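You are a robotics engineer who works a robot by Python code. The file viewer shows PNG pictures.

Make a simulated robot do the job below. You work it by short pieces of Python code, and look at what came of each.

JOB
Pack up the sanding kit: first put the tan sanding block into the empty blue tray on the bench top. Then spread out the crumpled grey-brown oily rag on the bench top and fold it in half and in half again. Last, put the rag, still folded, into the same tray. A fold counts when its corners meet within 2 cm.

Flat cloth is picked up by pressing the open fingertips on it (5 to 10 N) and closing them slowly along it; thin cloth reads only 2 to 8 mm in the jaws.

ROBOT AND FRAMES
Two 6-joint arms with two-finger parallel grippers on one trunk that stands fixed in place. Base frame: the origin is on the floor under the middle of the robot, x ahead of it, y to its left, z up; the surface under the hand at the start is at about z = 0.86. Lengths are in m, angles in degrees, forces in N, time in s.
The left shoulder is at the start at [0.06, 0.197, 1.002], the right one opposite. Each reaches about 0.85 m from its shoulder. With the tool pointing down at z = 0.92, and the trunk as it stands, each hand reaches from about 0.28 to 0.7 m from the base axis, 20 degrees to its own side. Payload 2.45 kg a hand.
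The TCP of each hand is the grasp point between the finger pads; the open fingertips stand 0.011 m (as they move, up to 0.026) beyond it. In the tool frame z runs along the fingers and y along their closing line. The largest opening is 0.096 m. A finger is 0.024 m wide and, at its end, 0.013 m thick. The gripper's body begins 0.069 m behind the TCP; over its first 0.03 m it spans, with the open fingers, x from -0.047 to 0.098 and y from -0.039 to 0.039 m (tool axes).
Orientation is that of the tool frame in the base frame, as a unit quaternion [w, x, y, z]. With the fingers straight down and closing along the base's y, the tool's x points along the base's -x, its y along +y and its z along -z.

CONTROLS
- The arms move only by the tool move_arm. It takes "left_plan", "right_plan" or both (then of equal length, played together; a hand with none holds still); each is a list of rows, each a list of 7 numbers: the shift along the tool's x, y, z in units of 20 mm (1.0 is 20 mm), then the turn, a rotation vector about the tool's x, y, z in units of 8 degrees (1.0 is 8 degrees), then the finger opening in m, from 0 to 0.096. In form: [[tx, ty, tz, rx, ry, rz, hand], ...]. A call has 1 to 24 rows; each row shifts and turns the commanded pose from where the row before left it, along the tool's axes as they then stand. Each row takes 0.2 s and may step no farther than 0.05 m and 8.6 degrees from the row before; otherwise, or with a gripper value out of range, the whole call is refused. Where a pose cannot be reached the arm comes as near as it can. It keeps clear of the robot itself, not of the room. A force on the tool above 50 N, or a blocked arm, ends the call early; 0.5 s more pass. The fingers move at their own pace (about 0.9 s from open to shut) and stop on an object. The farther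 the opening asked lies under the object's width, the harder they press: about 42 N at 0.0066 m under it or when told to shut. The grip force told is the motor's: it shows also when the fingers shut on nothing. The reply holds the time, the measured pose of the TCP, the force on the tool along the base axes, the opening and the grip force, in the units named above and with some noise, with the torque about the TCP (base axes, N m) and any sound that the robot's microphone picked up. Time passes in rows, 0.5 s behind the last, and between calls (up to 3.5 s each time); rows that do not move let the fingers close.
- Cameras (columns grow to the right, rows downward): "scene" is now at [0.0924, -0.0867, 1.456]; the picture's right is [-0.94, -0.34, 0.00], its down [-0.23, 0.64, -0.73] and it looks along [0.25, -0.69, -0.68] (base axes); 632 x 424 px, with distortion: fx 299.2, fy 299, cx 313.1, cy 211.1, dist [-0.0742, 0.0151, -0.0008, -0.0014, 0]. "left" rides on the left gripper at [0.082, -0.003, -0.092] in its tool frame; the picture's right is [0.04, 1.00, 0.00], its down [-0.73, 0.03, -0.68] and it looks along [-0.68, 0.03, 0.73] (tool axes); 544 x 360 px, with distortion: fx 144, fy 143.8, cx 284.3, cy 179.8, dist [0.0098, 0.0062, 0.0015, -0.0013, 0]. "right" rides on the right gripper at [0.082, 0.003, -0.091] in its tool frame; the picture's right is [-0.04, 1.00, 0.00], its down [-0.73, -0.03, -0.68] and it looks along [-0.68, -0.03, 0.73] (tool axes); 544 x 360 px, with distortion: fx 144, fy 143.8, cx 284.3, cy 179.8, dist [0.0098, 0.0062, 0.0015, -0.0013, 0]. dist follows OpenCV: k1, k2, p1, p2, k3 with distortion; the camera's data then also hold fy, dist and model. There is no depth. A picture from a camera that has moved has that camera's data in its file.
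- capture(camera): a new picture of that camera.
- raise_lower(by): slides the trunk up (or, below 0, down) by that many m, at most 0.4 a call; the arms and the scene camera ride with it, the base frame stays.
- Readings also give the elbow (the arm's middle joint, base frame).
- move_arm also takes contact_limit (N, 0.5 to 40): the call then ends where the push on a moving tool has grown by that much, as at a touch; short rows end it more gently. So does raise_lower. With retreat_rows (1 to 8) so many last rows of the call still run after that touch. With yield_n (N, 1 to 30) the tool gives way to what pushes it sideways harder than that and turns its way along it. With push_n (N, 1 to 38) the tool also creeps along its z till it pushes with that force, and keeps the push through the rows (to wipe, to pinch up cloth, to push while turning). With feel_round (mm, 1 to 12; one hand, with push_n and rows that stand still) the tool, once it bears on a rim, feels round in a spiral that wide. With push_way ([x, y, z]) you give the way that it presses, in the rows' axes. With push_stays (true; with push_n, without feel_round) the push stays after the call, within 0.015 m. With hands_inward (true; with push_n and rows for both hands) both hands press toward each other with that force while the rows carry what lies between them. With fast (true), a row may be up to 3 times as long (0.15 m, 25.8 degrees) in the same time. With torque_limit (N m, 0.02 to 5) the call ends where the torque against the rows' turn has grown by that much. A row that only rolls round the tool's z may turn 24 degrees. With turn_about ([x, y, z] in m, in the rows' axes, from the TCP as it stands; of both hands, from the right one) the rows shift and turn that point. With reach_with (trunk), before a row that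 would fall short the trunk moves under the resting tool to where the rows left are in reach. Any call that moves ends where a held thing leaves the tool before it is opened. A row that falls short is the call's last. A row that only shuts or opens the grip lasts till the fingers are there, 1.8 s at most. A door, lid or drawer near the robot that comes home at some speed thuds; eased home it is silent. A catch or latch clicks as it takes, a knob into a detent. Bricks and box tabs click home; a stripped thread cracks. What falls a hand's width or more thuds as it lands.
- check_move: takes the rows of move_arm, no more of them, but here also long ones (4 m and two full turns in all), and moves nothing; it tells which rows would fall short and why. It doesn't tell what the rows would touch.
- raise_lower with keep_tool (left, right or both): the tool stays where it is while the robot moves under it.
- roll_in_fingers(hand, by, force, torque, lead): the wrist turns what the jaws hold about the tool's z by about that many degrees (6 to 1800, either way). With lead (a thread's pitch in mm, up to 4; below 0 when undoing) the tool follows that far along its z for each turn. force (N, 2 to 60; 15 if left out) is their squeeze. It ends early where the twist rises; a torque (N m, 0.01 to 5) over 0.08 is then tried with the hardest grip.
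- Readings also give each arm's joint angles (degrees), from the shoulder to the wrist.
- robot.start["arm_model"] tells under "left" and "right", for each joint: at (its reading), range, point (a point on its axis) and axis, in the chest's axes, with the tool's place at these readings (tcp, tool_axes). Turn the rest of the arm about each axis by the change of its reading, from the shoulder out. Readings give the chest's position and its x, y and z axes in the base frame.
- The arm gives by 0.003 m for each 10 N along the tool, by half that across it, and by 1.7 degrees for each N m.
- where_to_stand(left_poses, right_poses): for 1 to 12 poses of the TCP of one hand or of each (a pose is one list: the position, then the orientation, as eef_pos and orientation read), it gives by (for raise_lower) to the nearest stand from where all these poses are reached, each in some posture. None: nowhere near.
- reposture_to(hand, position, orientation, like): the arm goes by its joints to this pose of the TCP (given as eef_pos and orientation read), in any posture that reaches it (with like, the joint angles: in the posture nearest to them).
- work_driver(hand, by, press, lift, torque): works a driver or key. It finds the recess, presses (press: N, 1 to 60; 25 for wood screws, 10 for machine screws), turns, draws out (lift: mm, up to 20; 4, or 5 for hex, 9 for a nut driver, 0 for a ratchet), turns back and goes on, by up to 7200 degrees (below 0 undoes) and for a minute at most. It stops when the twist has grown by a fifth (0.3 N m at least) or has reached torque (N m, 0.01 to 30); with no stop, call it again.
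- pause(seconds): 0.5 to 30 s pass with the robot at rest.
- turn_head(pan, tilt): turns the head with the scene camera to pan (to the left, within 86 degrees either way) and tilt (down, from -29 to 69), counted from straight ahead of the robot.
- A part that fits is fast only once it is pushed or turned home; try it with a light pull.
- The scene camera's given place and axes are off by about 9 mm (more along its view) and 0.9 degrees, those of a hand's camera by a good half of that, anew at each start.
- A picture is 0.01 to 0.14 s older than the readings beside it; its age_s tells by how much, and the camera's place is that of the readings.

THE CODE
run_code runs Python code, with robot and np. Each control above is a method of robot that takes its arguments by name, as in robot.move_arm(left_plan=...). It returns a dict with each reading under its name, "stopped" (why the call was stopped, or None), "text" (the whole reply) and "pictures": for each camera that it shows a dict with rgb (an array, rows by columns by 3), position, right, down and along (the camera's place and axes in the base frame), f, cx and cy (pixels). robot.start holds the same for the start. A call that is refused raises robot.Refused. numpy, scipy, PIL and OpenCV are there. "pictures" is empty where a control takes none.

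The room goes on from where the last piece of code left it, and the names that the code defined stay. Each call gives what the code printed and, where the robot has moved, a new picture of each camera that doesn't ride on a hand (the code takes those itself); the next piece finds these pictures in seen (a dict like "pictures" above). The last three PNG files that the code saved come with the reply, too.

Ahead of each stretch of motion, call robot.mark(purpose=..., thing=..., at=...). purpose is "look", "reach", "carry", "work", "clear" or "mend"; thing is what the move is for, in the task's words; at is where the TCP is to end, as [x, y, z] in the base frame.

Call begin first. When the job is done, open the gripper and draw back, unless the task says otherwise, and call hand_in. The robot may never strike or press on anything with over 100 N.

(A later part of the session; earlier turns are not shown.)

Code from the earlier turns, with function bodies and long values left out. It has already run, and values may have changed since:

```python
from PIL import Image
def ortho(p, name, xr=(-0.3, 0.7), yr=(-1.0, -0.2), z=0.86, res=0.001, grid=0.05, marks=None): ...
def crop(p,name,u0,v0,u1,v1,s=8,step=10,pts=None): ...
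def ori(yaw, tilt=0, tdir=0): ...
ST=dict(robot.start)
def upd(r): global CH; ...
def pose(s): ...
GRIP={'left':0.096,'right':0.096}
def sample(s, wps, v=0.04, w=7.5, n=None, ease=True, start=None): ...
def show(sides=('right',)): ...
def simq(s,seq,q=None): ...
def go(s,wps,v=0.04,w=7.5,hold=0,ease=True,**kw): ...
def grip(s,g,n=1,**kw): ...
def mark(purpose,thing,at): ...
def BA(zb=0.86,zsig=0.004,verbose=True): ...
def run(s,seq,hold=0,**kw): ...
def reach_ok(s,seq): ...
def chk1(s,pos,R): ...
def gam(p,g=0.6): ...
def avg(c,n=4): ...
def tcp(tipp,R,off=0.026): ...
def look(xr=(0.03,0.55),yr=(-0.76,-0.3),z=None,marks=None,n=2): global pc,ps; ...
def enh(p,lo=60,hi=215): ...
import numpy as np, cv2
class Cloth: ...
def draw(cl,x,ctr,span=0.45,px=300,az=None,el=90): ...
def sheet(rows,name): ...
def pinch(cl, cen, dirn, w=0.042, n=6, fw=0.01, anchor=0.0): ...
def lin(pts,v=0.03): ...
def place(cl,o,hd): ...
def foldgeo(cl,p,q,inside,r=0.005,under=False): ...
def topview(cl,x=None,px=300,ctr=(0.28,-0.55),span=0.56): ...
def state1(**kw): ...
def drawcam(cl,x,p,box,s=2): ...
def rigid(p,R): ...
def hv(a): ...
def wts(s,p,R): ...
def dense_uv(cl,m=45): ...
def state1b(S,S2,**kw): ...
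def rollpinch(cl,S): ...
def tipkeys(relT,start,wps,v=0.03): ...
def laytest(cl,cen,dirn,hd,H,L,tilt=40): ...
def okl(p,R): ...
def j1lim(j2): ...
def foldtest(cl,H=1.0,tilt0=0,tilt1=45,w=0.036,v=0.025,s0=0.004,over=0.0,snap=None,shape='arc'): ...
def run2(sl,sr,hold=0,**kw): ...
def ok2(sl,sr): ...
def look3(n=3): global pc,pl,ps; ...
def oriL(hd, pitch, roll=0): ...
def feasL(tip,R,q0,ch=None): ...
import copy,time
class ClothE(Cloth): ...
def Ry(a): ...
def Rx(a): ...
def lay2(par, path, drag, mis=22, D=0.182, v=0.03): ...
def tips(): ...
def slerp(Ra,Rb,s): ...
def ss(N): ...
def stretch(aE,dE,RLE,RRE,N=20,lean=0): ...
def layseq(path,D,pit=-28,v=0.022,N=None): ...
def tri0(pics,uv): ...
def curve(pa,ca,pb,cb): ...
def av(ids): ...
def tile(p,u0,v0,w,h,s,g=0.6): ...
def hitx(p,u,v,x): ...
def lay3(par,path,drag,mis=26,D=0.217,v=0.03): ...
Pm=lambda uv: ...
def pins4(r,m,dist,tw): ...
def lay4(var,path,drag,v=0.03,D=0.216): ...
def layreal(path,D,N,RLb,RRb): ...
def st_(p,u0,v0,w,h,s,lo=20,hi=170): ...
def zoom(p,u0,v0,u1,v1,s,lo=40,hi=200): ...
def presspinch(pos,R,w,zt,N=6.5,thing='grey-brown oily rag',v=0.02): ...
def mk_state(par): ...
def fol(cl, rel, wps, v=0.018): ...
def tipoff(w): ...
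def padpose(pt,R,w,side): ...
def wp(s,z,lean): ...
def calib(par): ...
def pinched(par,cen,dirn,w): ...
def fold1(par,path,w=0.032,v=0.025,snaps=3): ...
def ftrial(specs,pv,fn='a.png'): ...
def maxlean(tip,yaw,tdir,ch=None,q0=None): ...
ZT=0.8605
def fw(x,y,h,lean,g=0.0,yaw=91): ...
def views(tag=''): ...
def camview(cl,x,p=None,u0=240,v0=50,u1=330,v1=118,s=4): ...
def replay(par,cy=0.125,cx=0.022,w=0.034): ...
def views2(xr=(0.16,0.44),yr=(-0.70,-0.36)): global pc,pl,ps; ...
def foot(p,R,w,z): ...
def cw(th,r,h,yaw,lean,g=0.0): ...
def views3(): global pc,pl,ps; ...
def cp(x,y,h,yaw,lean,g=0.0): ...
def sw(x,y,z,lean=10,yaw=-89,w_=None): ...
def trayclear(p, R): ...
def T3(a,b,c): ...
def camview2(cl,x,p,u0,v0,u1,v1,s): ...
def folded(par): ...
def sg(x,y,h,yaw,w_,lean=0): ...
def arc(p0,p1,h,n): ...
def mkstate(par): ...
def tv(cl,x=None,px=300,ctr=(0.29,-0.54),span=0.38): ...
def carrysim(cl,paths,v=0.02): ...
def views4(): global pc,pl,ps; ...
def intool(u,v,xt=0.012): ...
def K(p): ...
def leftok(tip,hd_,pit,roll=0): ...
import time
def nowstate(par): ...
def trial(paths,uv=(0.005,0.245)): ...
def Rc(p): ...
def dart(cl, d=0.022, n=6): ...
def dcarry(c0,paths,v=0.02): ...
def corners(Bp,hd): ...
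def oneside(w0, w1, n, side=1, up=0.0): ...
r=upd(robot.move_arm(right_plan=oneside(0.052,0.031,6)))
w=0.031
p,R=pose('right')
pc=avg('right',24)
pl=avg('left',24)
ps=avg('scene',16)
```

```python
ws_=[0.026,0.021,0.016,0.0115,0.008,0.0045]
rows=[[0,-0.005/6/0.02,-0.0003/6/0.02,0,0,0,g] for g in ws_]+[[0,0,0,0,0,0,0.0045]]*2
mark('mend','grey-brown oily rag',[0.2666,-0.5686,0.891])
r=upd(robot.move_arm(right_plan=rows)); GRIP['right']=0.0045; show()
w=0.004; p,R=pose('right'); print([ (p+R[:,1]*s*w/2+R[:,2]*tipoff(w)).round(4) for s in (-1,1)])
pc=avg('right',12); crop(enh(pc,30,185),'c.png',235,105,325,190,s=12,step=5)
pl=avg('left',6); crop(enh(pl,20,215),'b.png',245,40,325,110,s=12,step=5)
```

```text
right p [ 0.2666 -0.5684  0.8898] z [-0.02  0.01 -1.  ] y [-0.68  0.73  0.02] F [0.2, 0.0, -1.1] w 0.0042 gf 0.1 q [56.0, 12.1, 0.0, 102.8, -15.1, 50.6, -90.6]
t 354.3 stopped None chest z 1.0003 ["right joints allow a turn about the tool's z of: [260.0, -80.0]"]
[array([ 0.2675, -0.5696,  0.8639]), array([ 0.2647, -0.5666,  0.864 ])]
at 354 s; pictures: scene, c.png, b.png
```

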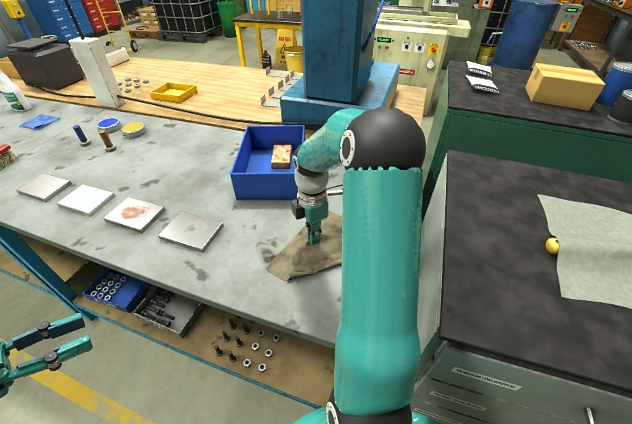

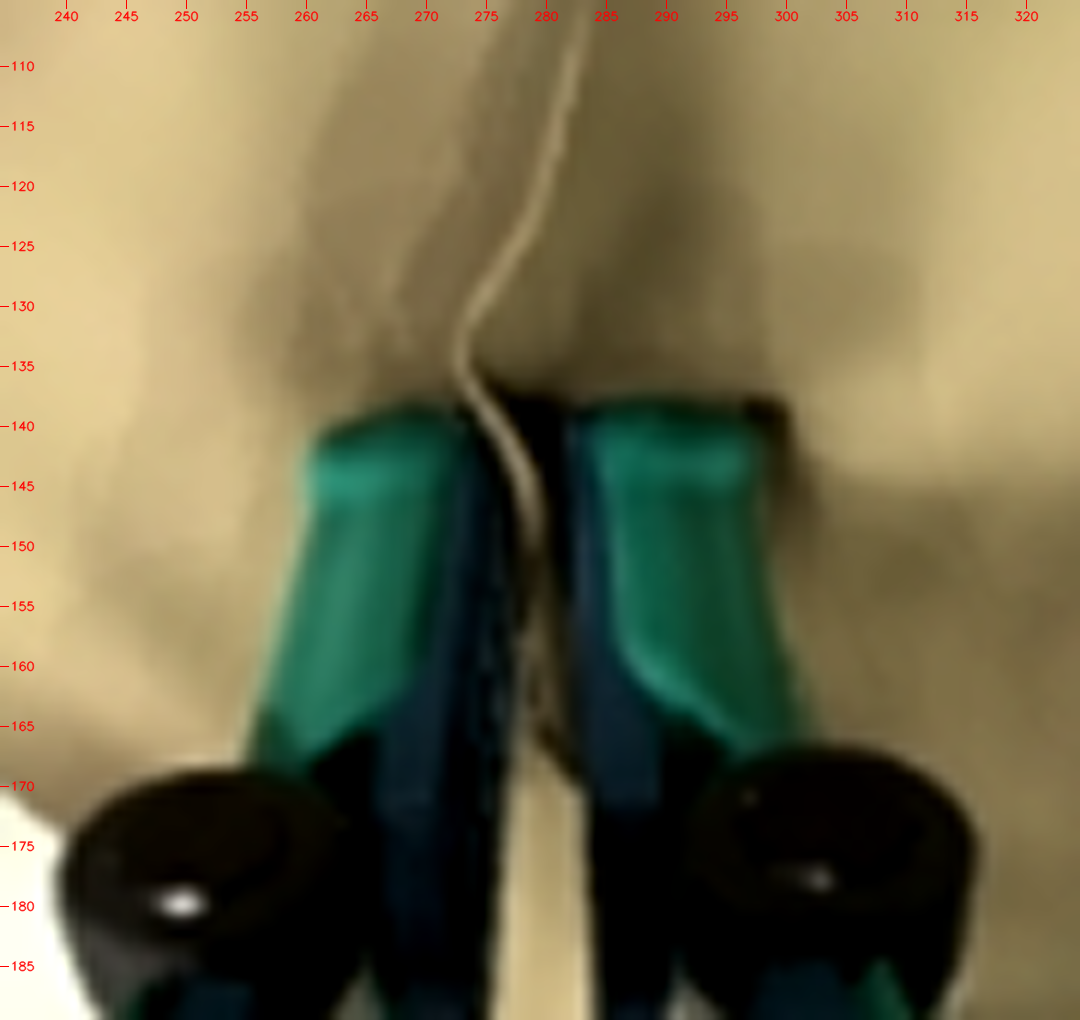

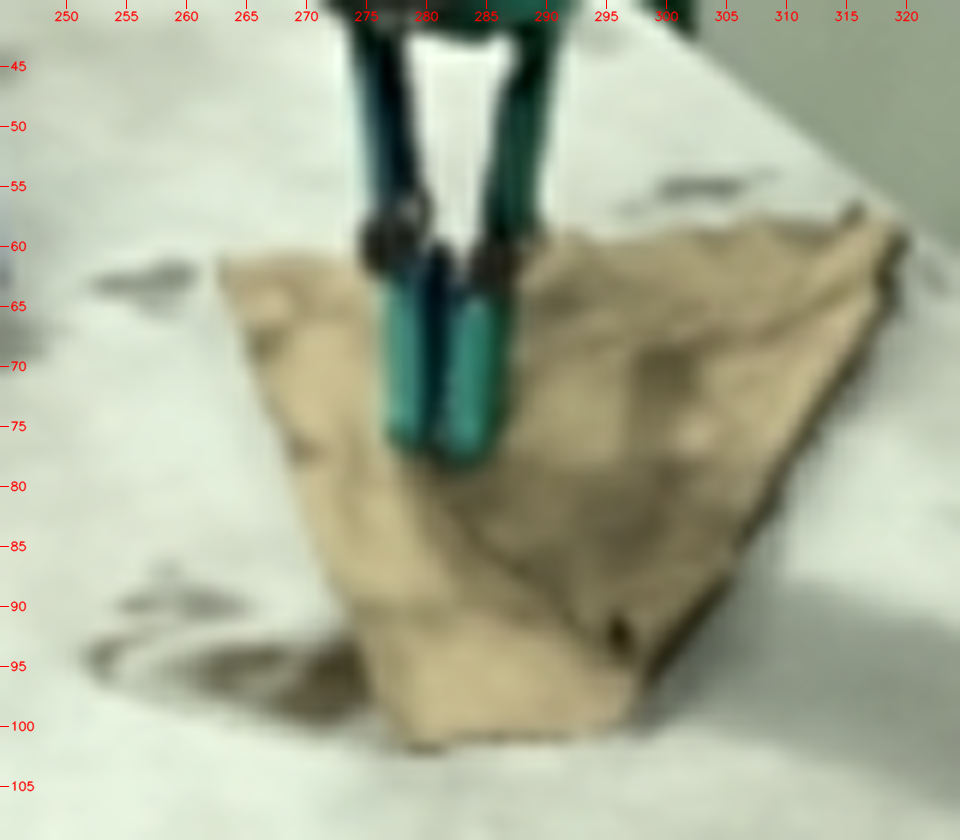

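```python
r=grip('right',0.0012,n=2)
pc=avg('right',4); crop(enh(pc,30,185),'a.png',235,105,325,190,s=12,step=5)
p,R=pose('right')
tg=p+np.array([-0.004,0.005,0.018]); mark('mend','grey-brown oily rag',tg)
r=go('right',[(tg,R,0.0012)],v=0.006)
pc=avg('right',4); crop(enh(pc,30,195),'c.png',205,60,355,200,s=7,step=10)
pl=avg('left',4); crop(enh(pl,20,215),'b.png',245,40,325,110,s=12,step=5)
```

```text
right p [ 0.2667 -0.5688  0.8895] z [-0.02  0.01 -1.  ] y [-0.68  0.73  0.02] F [0.0, -0.1, 0.1] w 0.0016 gf 41.6 q [56.0, 12.2, 0.0, 102.7, -15.1, 50.6, -90.6]
t 355.3 stopped None chest z 1.0003 ["right joints allow a turn about the tool's z of: [260.0, -80.0]"]
right p [ 0.2641 -0.5643  0.9076] z [-0.02  0.02 -1.  ] y [-0.68  0.73  0.03] F [-0.5, -0.9, -0.3] w 0.0016 gf 42.2 q [55.6, 9.5, 0.0, 103.2, -14.8, 52.8, -90.8]
t 356.9 stopped None chest z 1.0003 ["right joints allow a turn about the tool's z of: [260.0, -80.0]"]
at 357 s; pictures: scene, a.png, c.png, b.png
```

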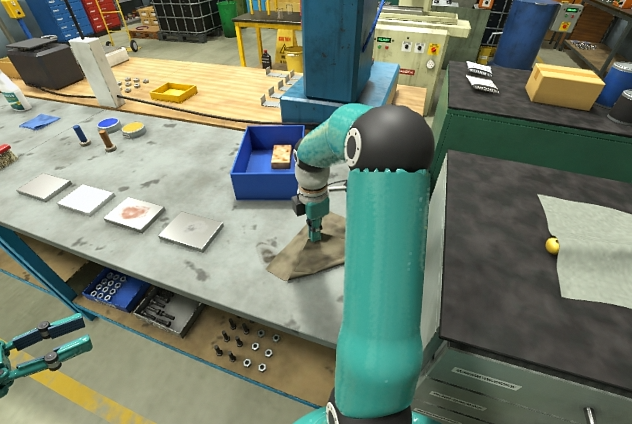

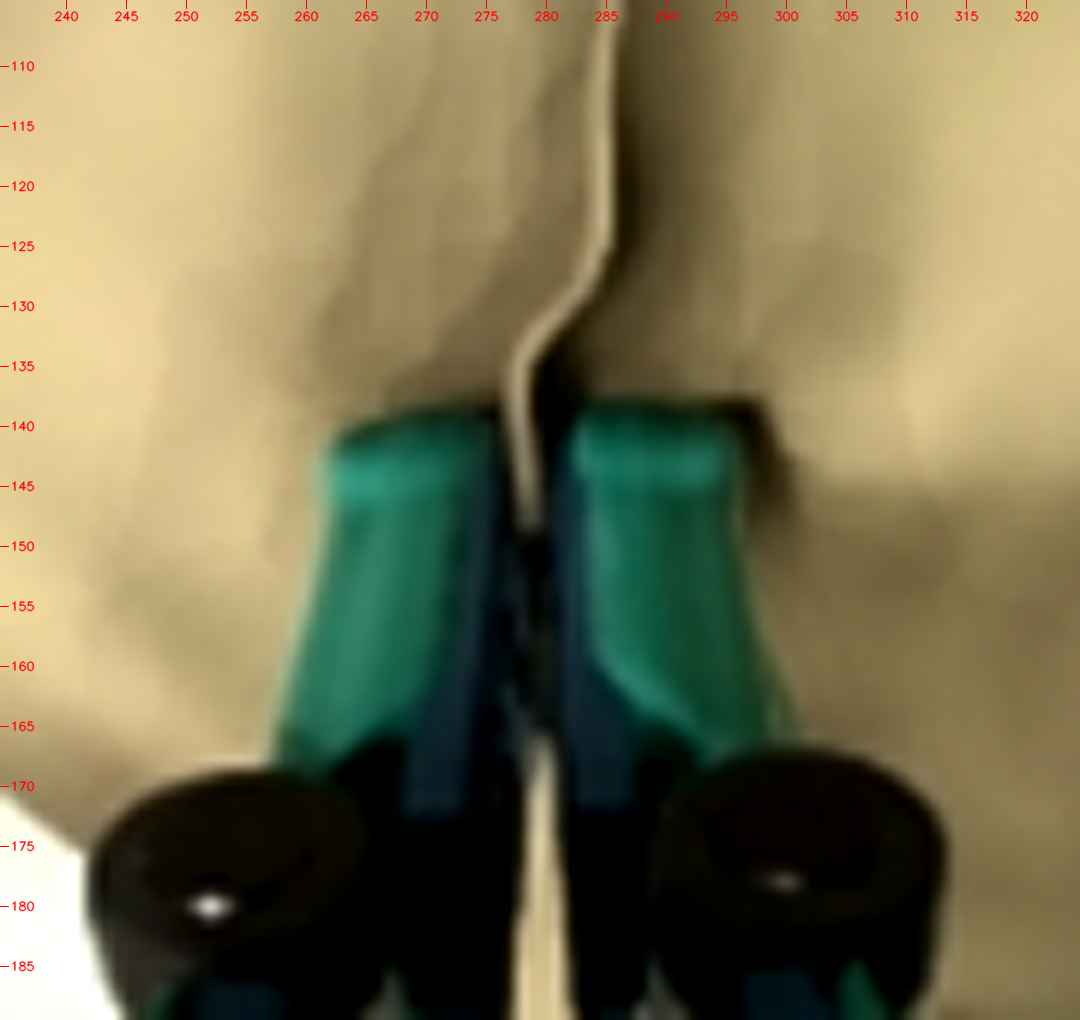

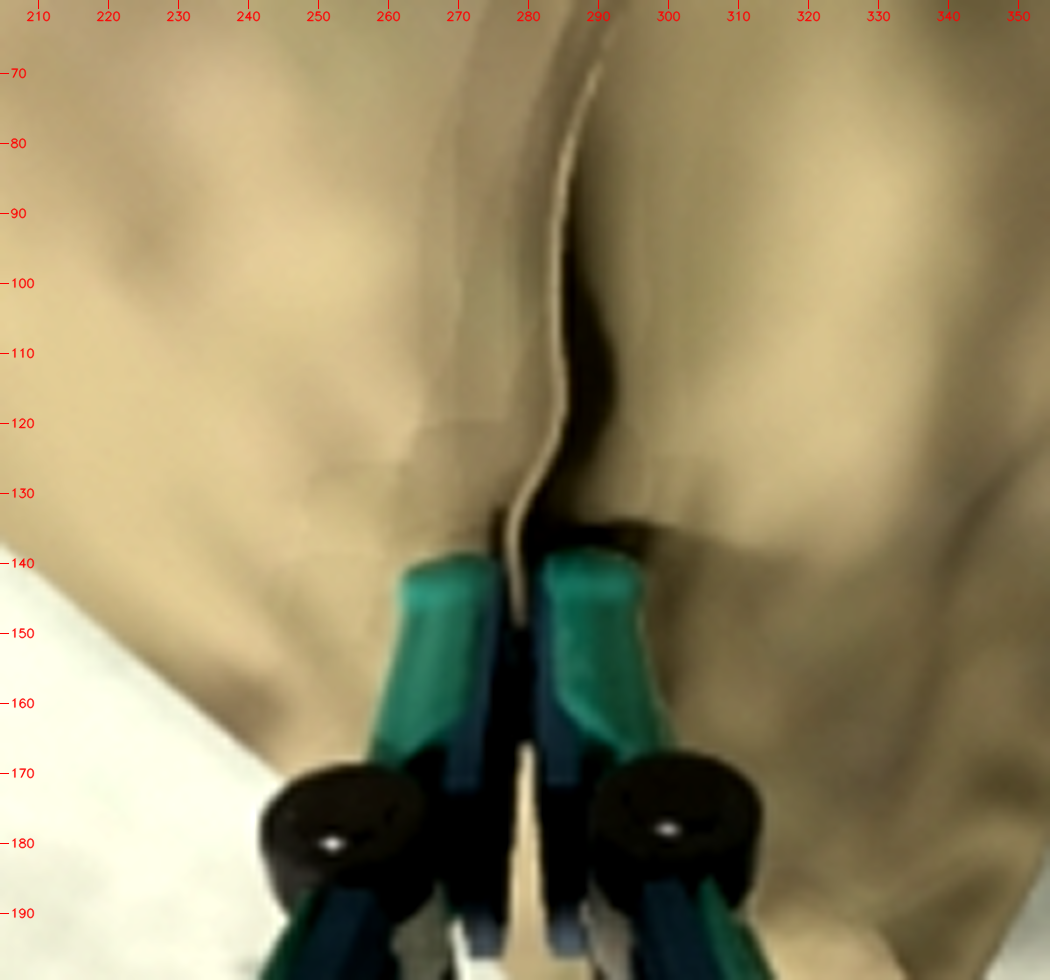

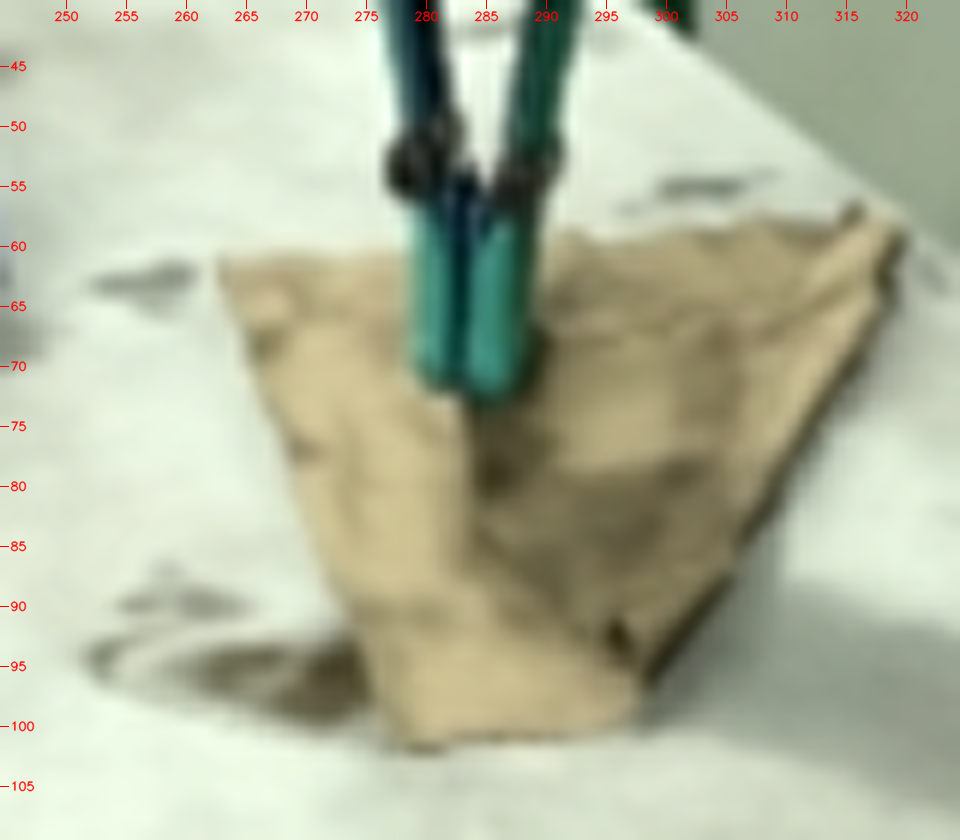

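```python
def earstate(c0):
    c=copy.deepcopy(c0); S2=c.S2; cen=np.array([0.013,S2-0.013]); ex=np.array([-1,-1])/np.sqrt(2); ez=np.array([-1,1])/np.sqrt(2)
    loc=np.array([(0.011,0),(-0.011,0),(0,0.014)]); X=c.pin([cen+a*ex+b*ez for a,b in loc]); c.last=None
    tgt=gp(np.array([0.2637,-0.5638,0.02,43,0]),loc); c.follow([X+(tgt-X)*s for s in np.linspace(0.1,1,10)],dt=0.1); c.settle(0.1,tgt); return c,loc
def gp(k,loc):
    R=ori(k[3],k[4],k[3]+90); return np.array([k[:3]+R[:,0]*a-R[:,2]*b for a,b in loc])
def ecarry(c1,loc,paths,cur=(0.2637,-0.5638,0.02,43,0),v=0.02):
    c=copy.deepcopy(c1); st=[]
    for pth in paths:
        Kk=lin([list(cur)]+[list(q) for q in pth],v); ks=[gp(k,loc) for k in Kk]; c.follow(ks); c.settle(0.1,ks[-1]); cur=Kk[-1]; st.append(c.x.copy())
    c.release(0.4); print(c.corners().round(3).tolist())
    return c,[tv(c,x,ctr=(0.22,-0.55),px=280) for x in st]+[tv(c,ctr=(0.22,-0.55),px=280)]
def nowstate(par):
    cl=Cloth(S=0.232,S2=0.25,**par); place(cl,(0.062,-0.637),-13.3)
    foldgeo(cl,(0.064,-0.632),(0.288,-0.432),(0.3,-0.65),r=0.005); cl.settle(0.2); return cl
par=dict(N=12,c=0.015,k=15,mu=1.0,mus=0.8,diag=1); c0=nowstate(par); print(c0.corners().round(3).tolist())
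c1,loc=earstate(c0); t0=time.time()
cA,r1=ecarry(c1,loc,[[(0.235,-0.53,0.07,45,0),(0.20,-0.485,0.09,50,0)],[(0.17,-0.445,0.065,60,-10)],[(0.20,-0.432,0.085,75,0),(0.235,-0.432,0.098,85,10)],[(0.29,-0.445,0.072,90,25),(0.322,-0.455,0.015,90,35)]])
cB,r2=ecarry(c1,loc,[[(0.24,-0.525,0.07,45,0),(0.215,-0.48,0.095,55,0)],[(0.21,-0.445,0.098,70,0)],[(0.235,-0.435,0.098,85,10)],[(0.29,-0.445,0.072,90,25),(0.322,-0.455,0.015,90,35)]])
cC,r3=ecarry(c1,loc,[[(0.262,-0.53,0.06,50,10),(0.262,-0.49,0.085,60,20)],[(0.265,-0.46,0.09,75,25)],[(0.28,-0.447,0.082,85,30)],[(0.305,-0.45,0.055,90,35),(0.322,-0.455,0.015,90,40)]])
print(time.time()-t0)
Image.fromarray(np.vstack([np.hstack(r) for r in (r1,r2,r3)])).save('a.png')
```

```text
[[0.1, -0.651, 0.012], [0.288, -0.691, 0.001], [0.341, -0.446, 0.001], [0.301, -0.581, 0.004]]
[[0.124, -0.585, 0.004], [0.282, -0.69, 0.001], [0.346, -0.447, 0.001], [0.34, -0.479, 0.004]]
[[0.128, -0.583, 0.004], [0.284, -0.691, 0.001], [0.346, -0.447, 0.001], [0.337, -0.455, 0.018]]
[[0.206, -0.65, 0.004], [0.286, -0.689, 0.001], [0.348, -0.447, 0.001], [0.328, -0.454, 0.004]]
28.189789056777954
at 357 s; pictures: a.png
```

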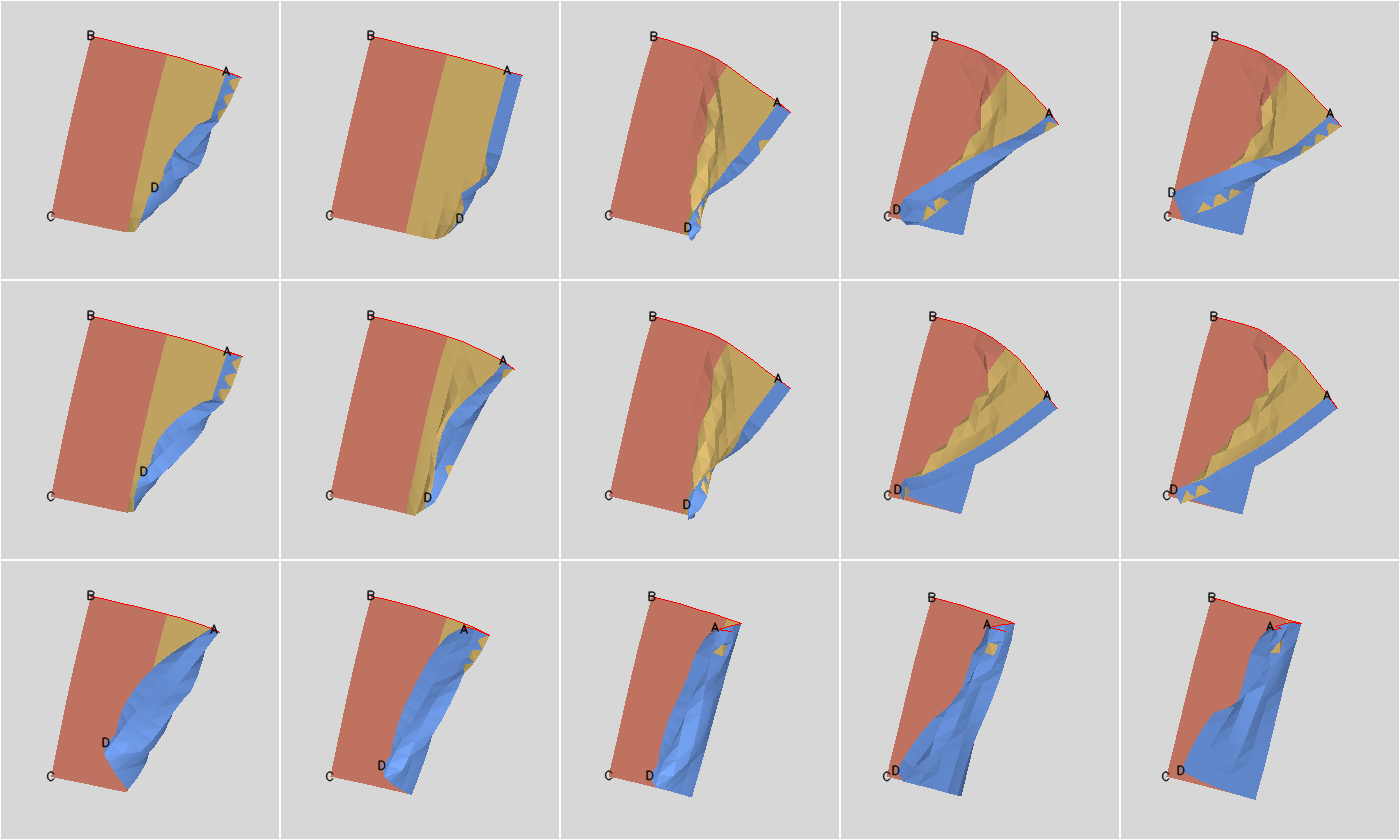

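```python
def tp(x,y,h,yaw,lean=0,g=0.0012):
    R=ori(yaw,lean,yaw+90); return (tcp([x,y,ZT+h],R),R,g)
wps=[tp(0.248,-0.545,0.06,44),tp(0.226,-0.519,0.088,46),tp(0.200,-0.490,0.098,49),tp(0.172,-0.460,0.083,52),tp(0.150,-0.436,0.052,55)]
seq=sample('right',wps,v=0.016)
print(len(seq),reach_ok('right',seq)); print(simq('right',seq)[-1].round(0))
mark('mend','grey-brown oily rag',wps[-1][0])
r=run('right',seq)
pc=avg('right',3); crop(gam(pc,0.7),'c.png',60,0,500,260,s=3,step=20)
pl=avg('left',5); crop(enh(pl,20,215),'b.png',250,45,350,115,s=11,step=5)
```

```text
16 True
[  62.  -20.    0.  136.  -13.   46. -110.    0.]
right p [ 0.1489 -0.4349  0.938 ] z [ 0.  0. -1.] y [-0.82  0.58 -0.  ] F [0.4, 0.8, 0.0] w 0.0016 gf 42.3 q [62.7, -19.8, 0.0, 136.4, -12.3, 46.0, -110.4]
t 360.5 stopped None chest z 1.0003 ["right joints allow a turn about the tool's z of: [280.0, -60.0]"]
at 361 s; pictures: scene, c.png, b.png
```

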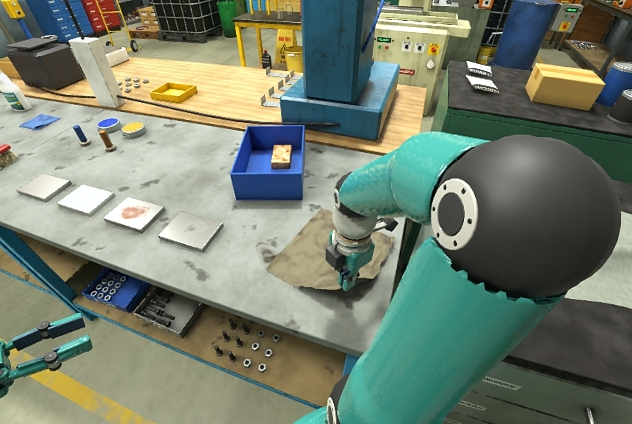

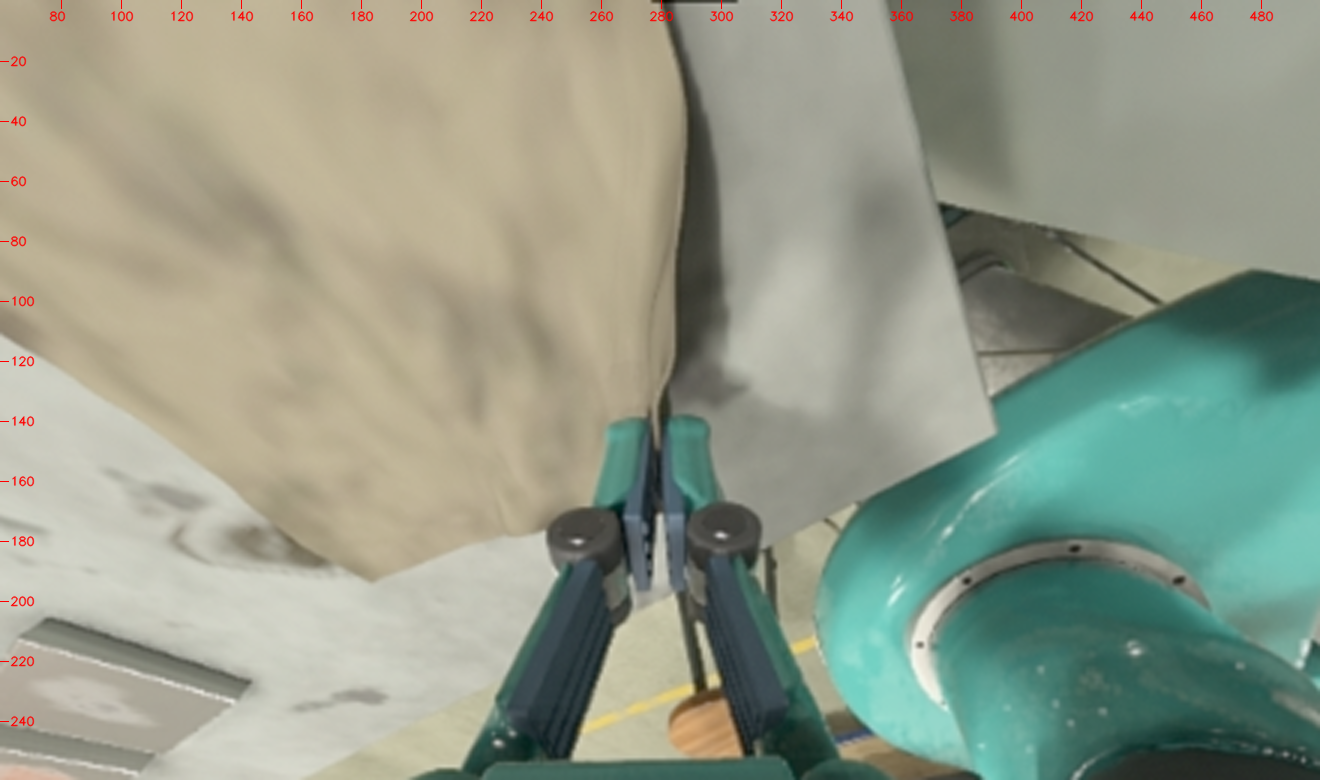

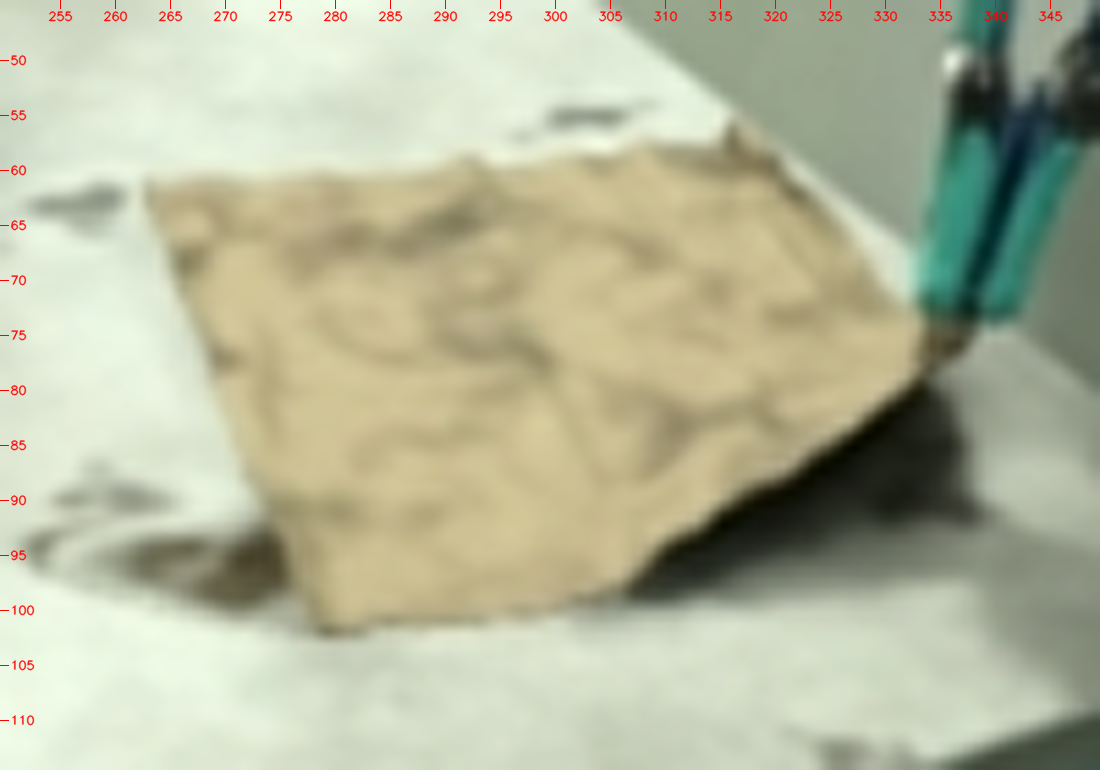

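```python
ps=avg('scene',5); crop(enh(ps,30,200),'a.png',315,195,415,300,s=10,step=5)
pc=avg('right',4); crop(enh(pc,30,195),'c.png',220,0,340,170,s=6,step=10)
pl=avg('left',8); crop(enh(pl,30,205),'b.png',300,48,348,92,s=20,step=5)
```

```text
at 361 s; pictures: a.png, c.png, b.png
```

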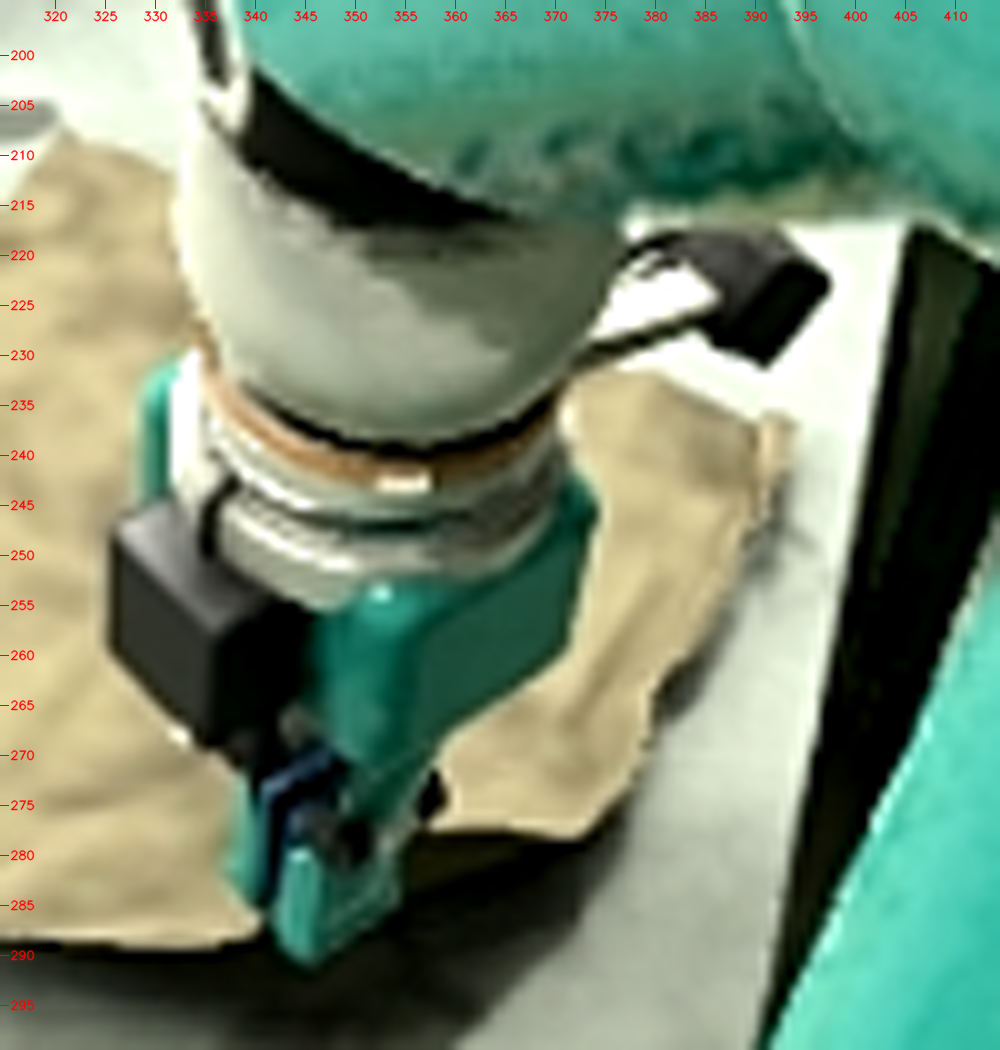

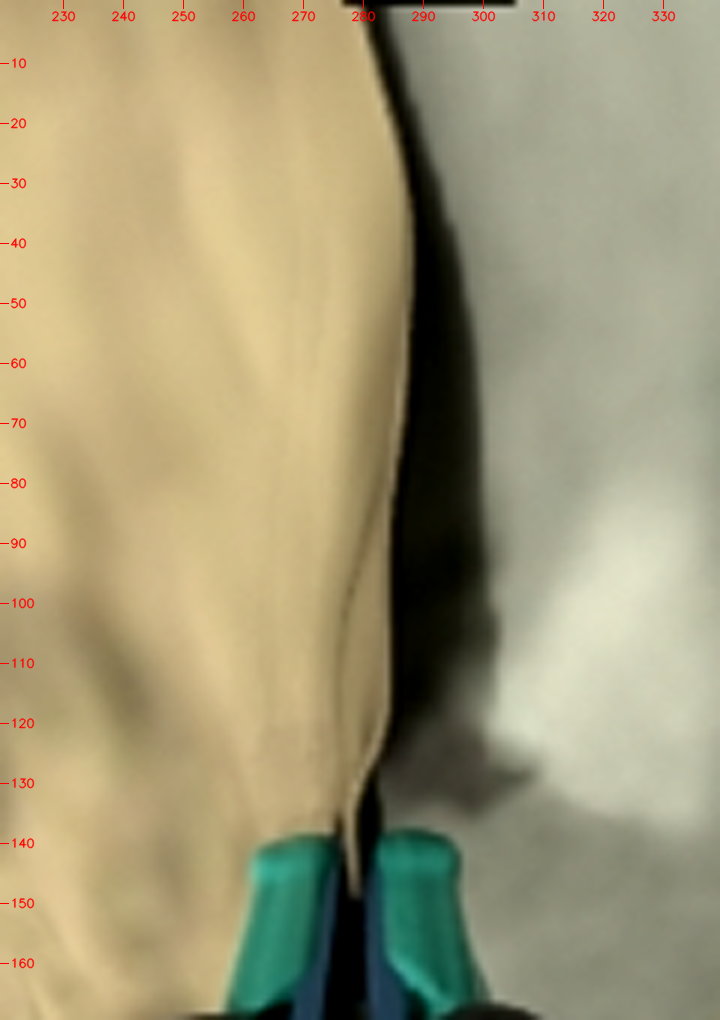

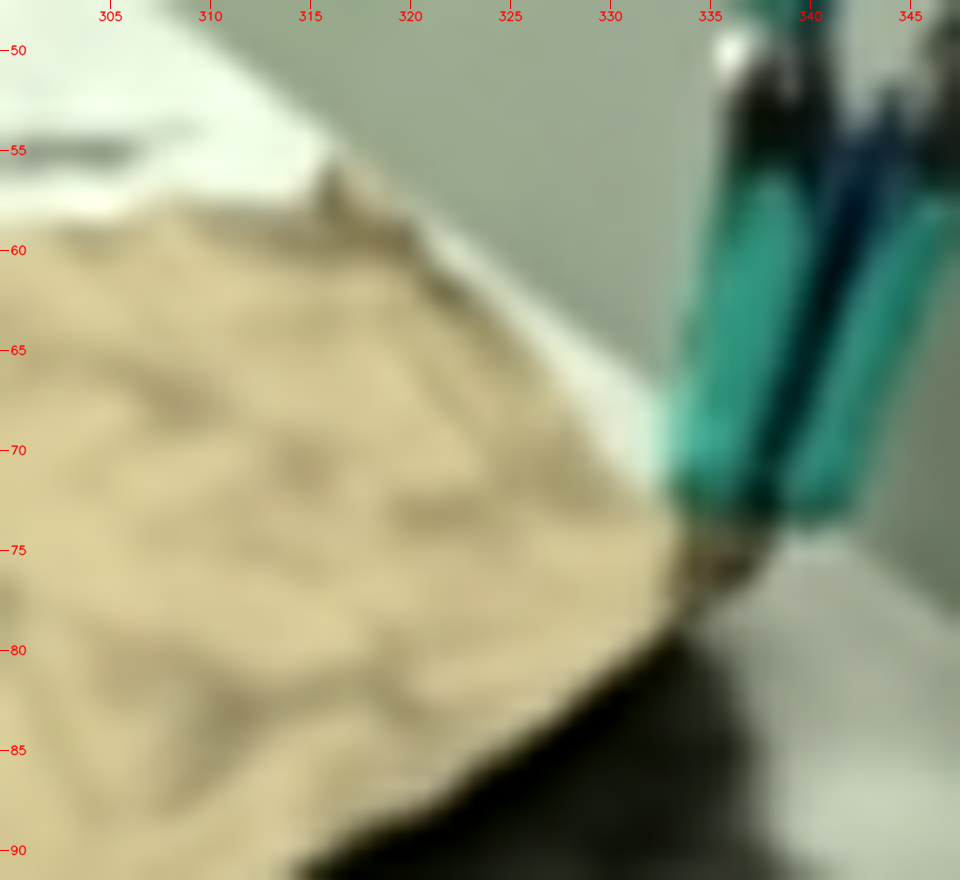

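```python
Cc=np.array([0.3455,-0.445]); hd=-13.3; e=np.array([np.cos(np.radians(hd)),np.sin(np.radians(hd))]); n=np.array([-e[1],e[0]])
M=Cc-0.116*e
def loc2(a,b): return M+a*e+b*n
pts=[(-0.048,-0.026,0.076,62,0),(-0.005,-0.020,0.094,72,0),(0.040,-0.018,0.085,81,5),(0.076,-0.018,0.055,86,10),(0.093,-0.018,0.022,88,12)]
wps=[tp(*loc2(a,b),h,y,l) for a,b,h,y,l in pts]
seq=sample('right',wps,v=0.014)
print(len(seq),reach_ok('right',seq)); print(simq('right',seq)[[3,-1]].round(0))
mark('work','grey-brown oily rag',wps[-1][0])
r=run('right',seq)
pc=avg('right',3); crop(gam(pc,0.7),'c.png',120,0,460,240,s=3,step=20)
pl=avg('left',5); crop(enh(pl,20,215),'b.png',245,45,345,115,s=11,step=5)
ps=avg('scene',3); crop(enh(ps,20,215),'a.png',235,190,385,310,s=7,step=10)
```

```text
18 True
[[  51.  -19.    0.  131.  -15.   53. -107.    0.]
 [  33.   12.    0.  108.  -26.   62. -106.    0.]]
right p [ 0.3257 -0.4575  0.9062] z [-0.21 -0.   -0.98] y [-0.98  0.03  0.21] F [-0.3, -0.6, 0.3] w 0.0016 gf 42.4 q [33.2, 12.4, 0.0, 108.1, -26.6, 61.6, -105.8]
t 364.4 stopped None chest z 1.0003 ["right joints allow a turn about the tool's z of: [270.0, -60.0]"]
at 365 s; pictures: scene, c.png, b.png, a.png
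```

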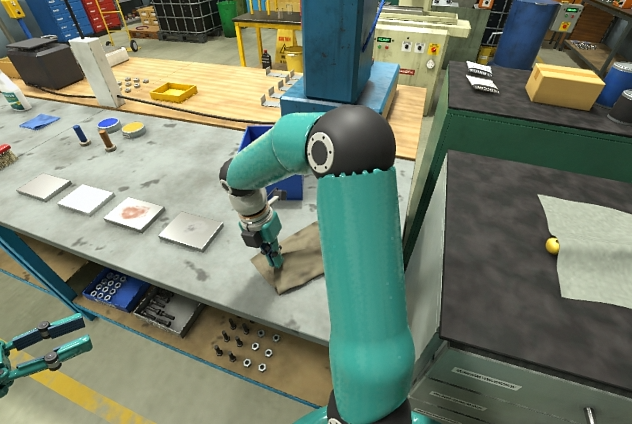

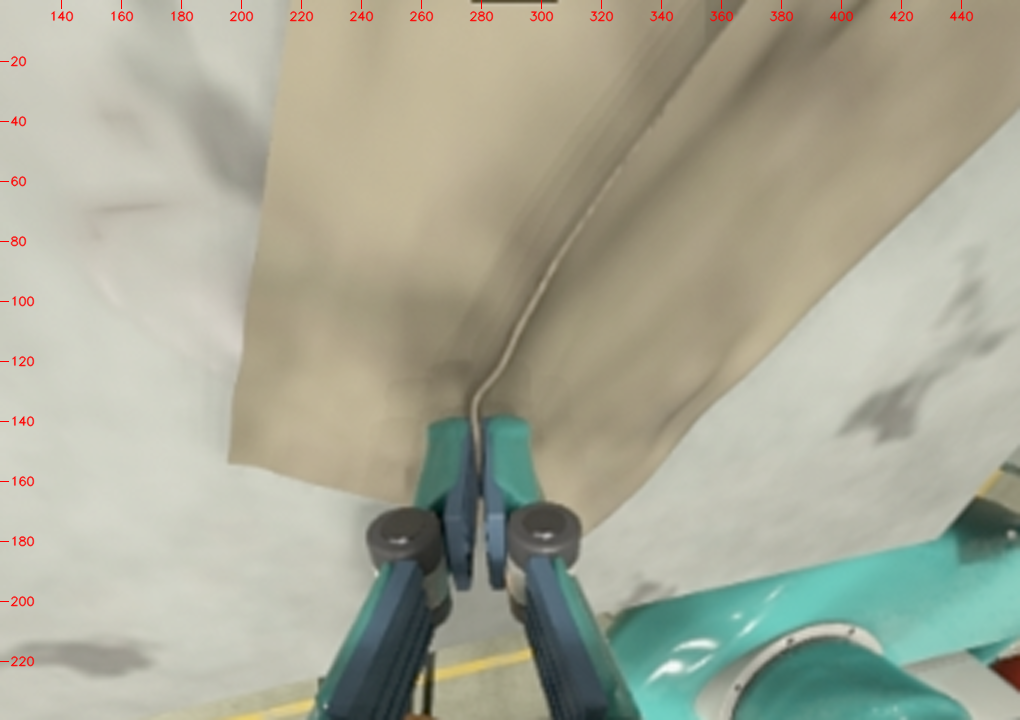

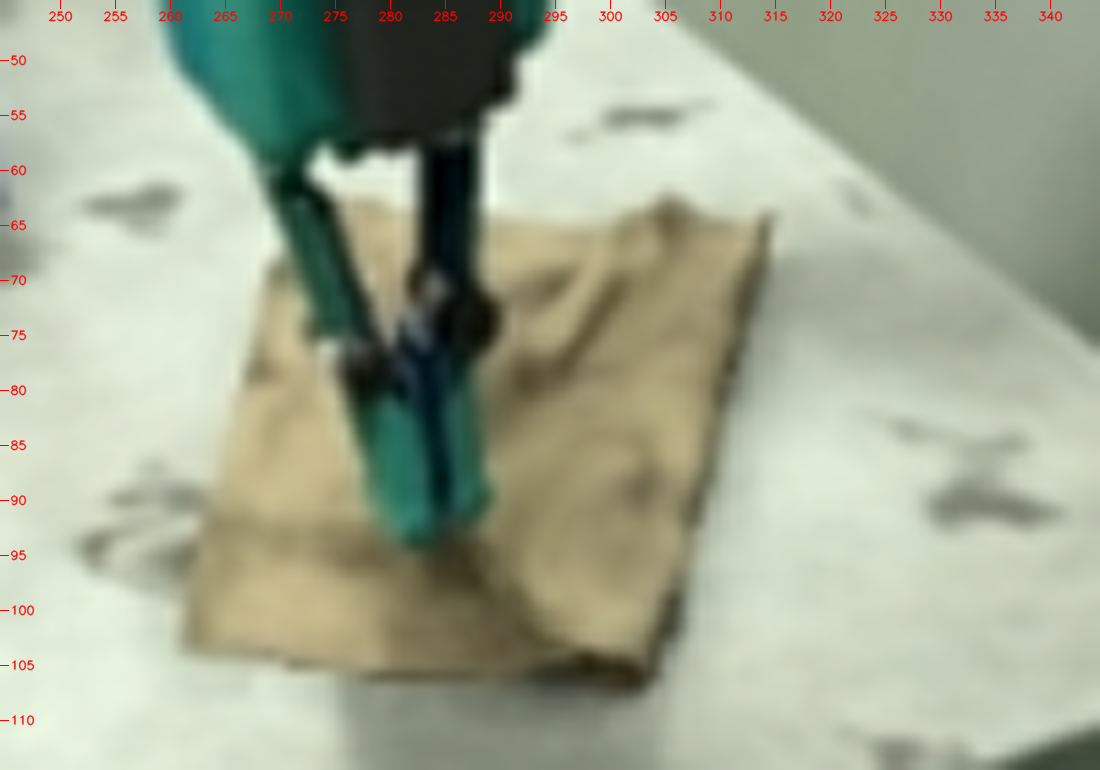

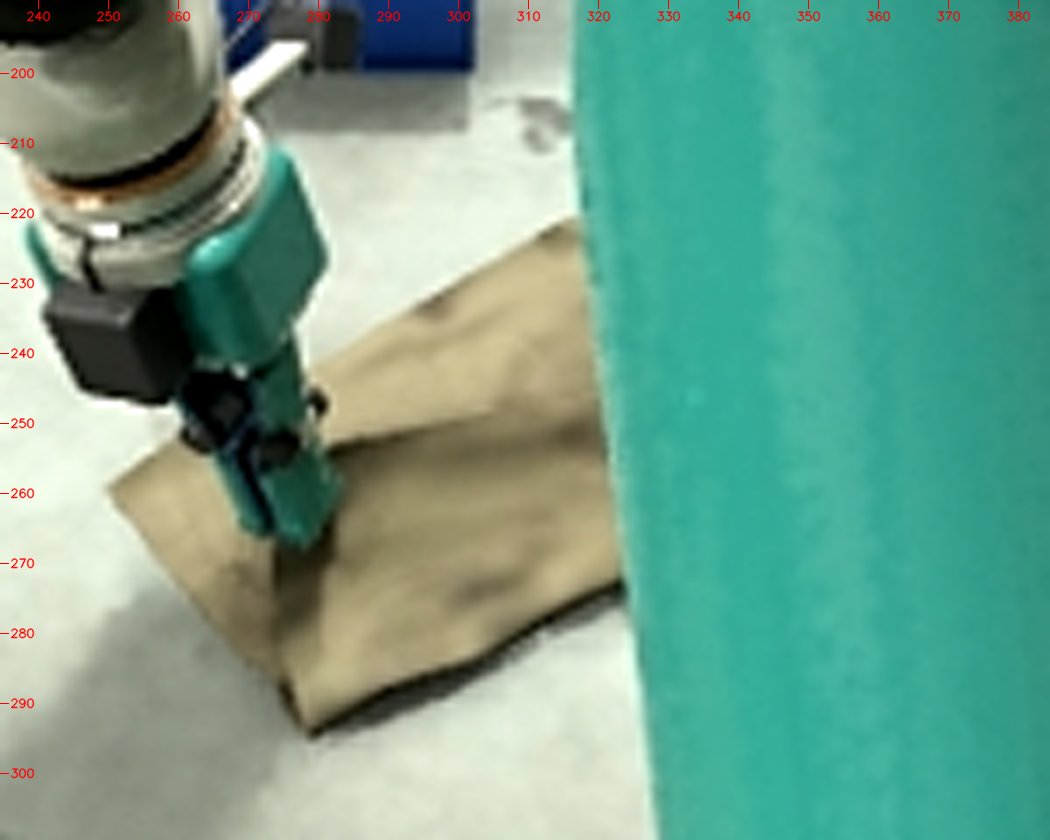

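```python
pc=avg('right',4); pl=avg('left',6); ps=avg('scene',3)
ortho(pc,'c.png',xr=(0.08,0.44),yr=(-0.70,-0.34),z=0.862,res=0.0004,grid=0.02)
ortho(pl,'b.png',xr=(0.08,0.44),yr=(-0.70,-0.34),z=0.862,res=0.0004,grid=0.02)
ortho(ps,'a.png',xr=(0.08,0.44),yr=(-0.70,-0.34),z=0.862,res=0.0004,grid=0.02);
```

```text
at 365 s; pictures: c.png, b.png, a.png
```

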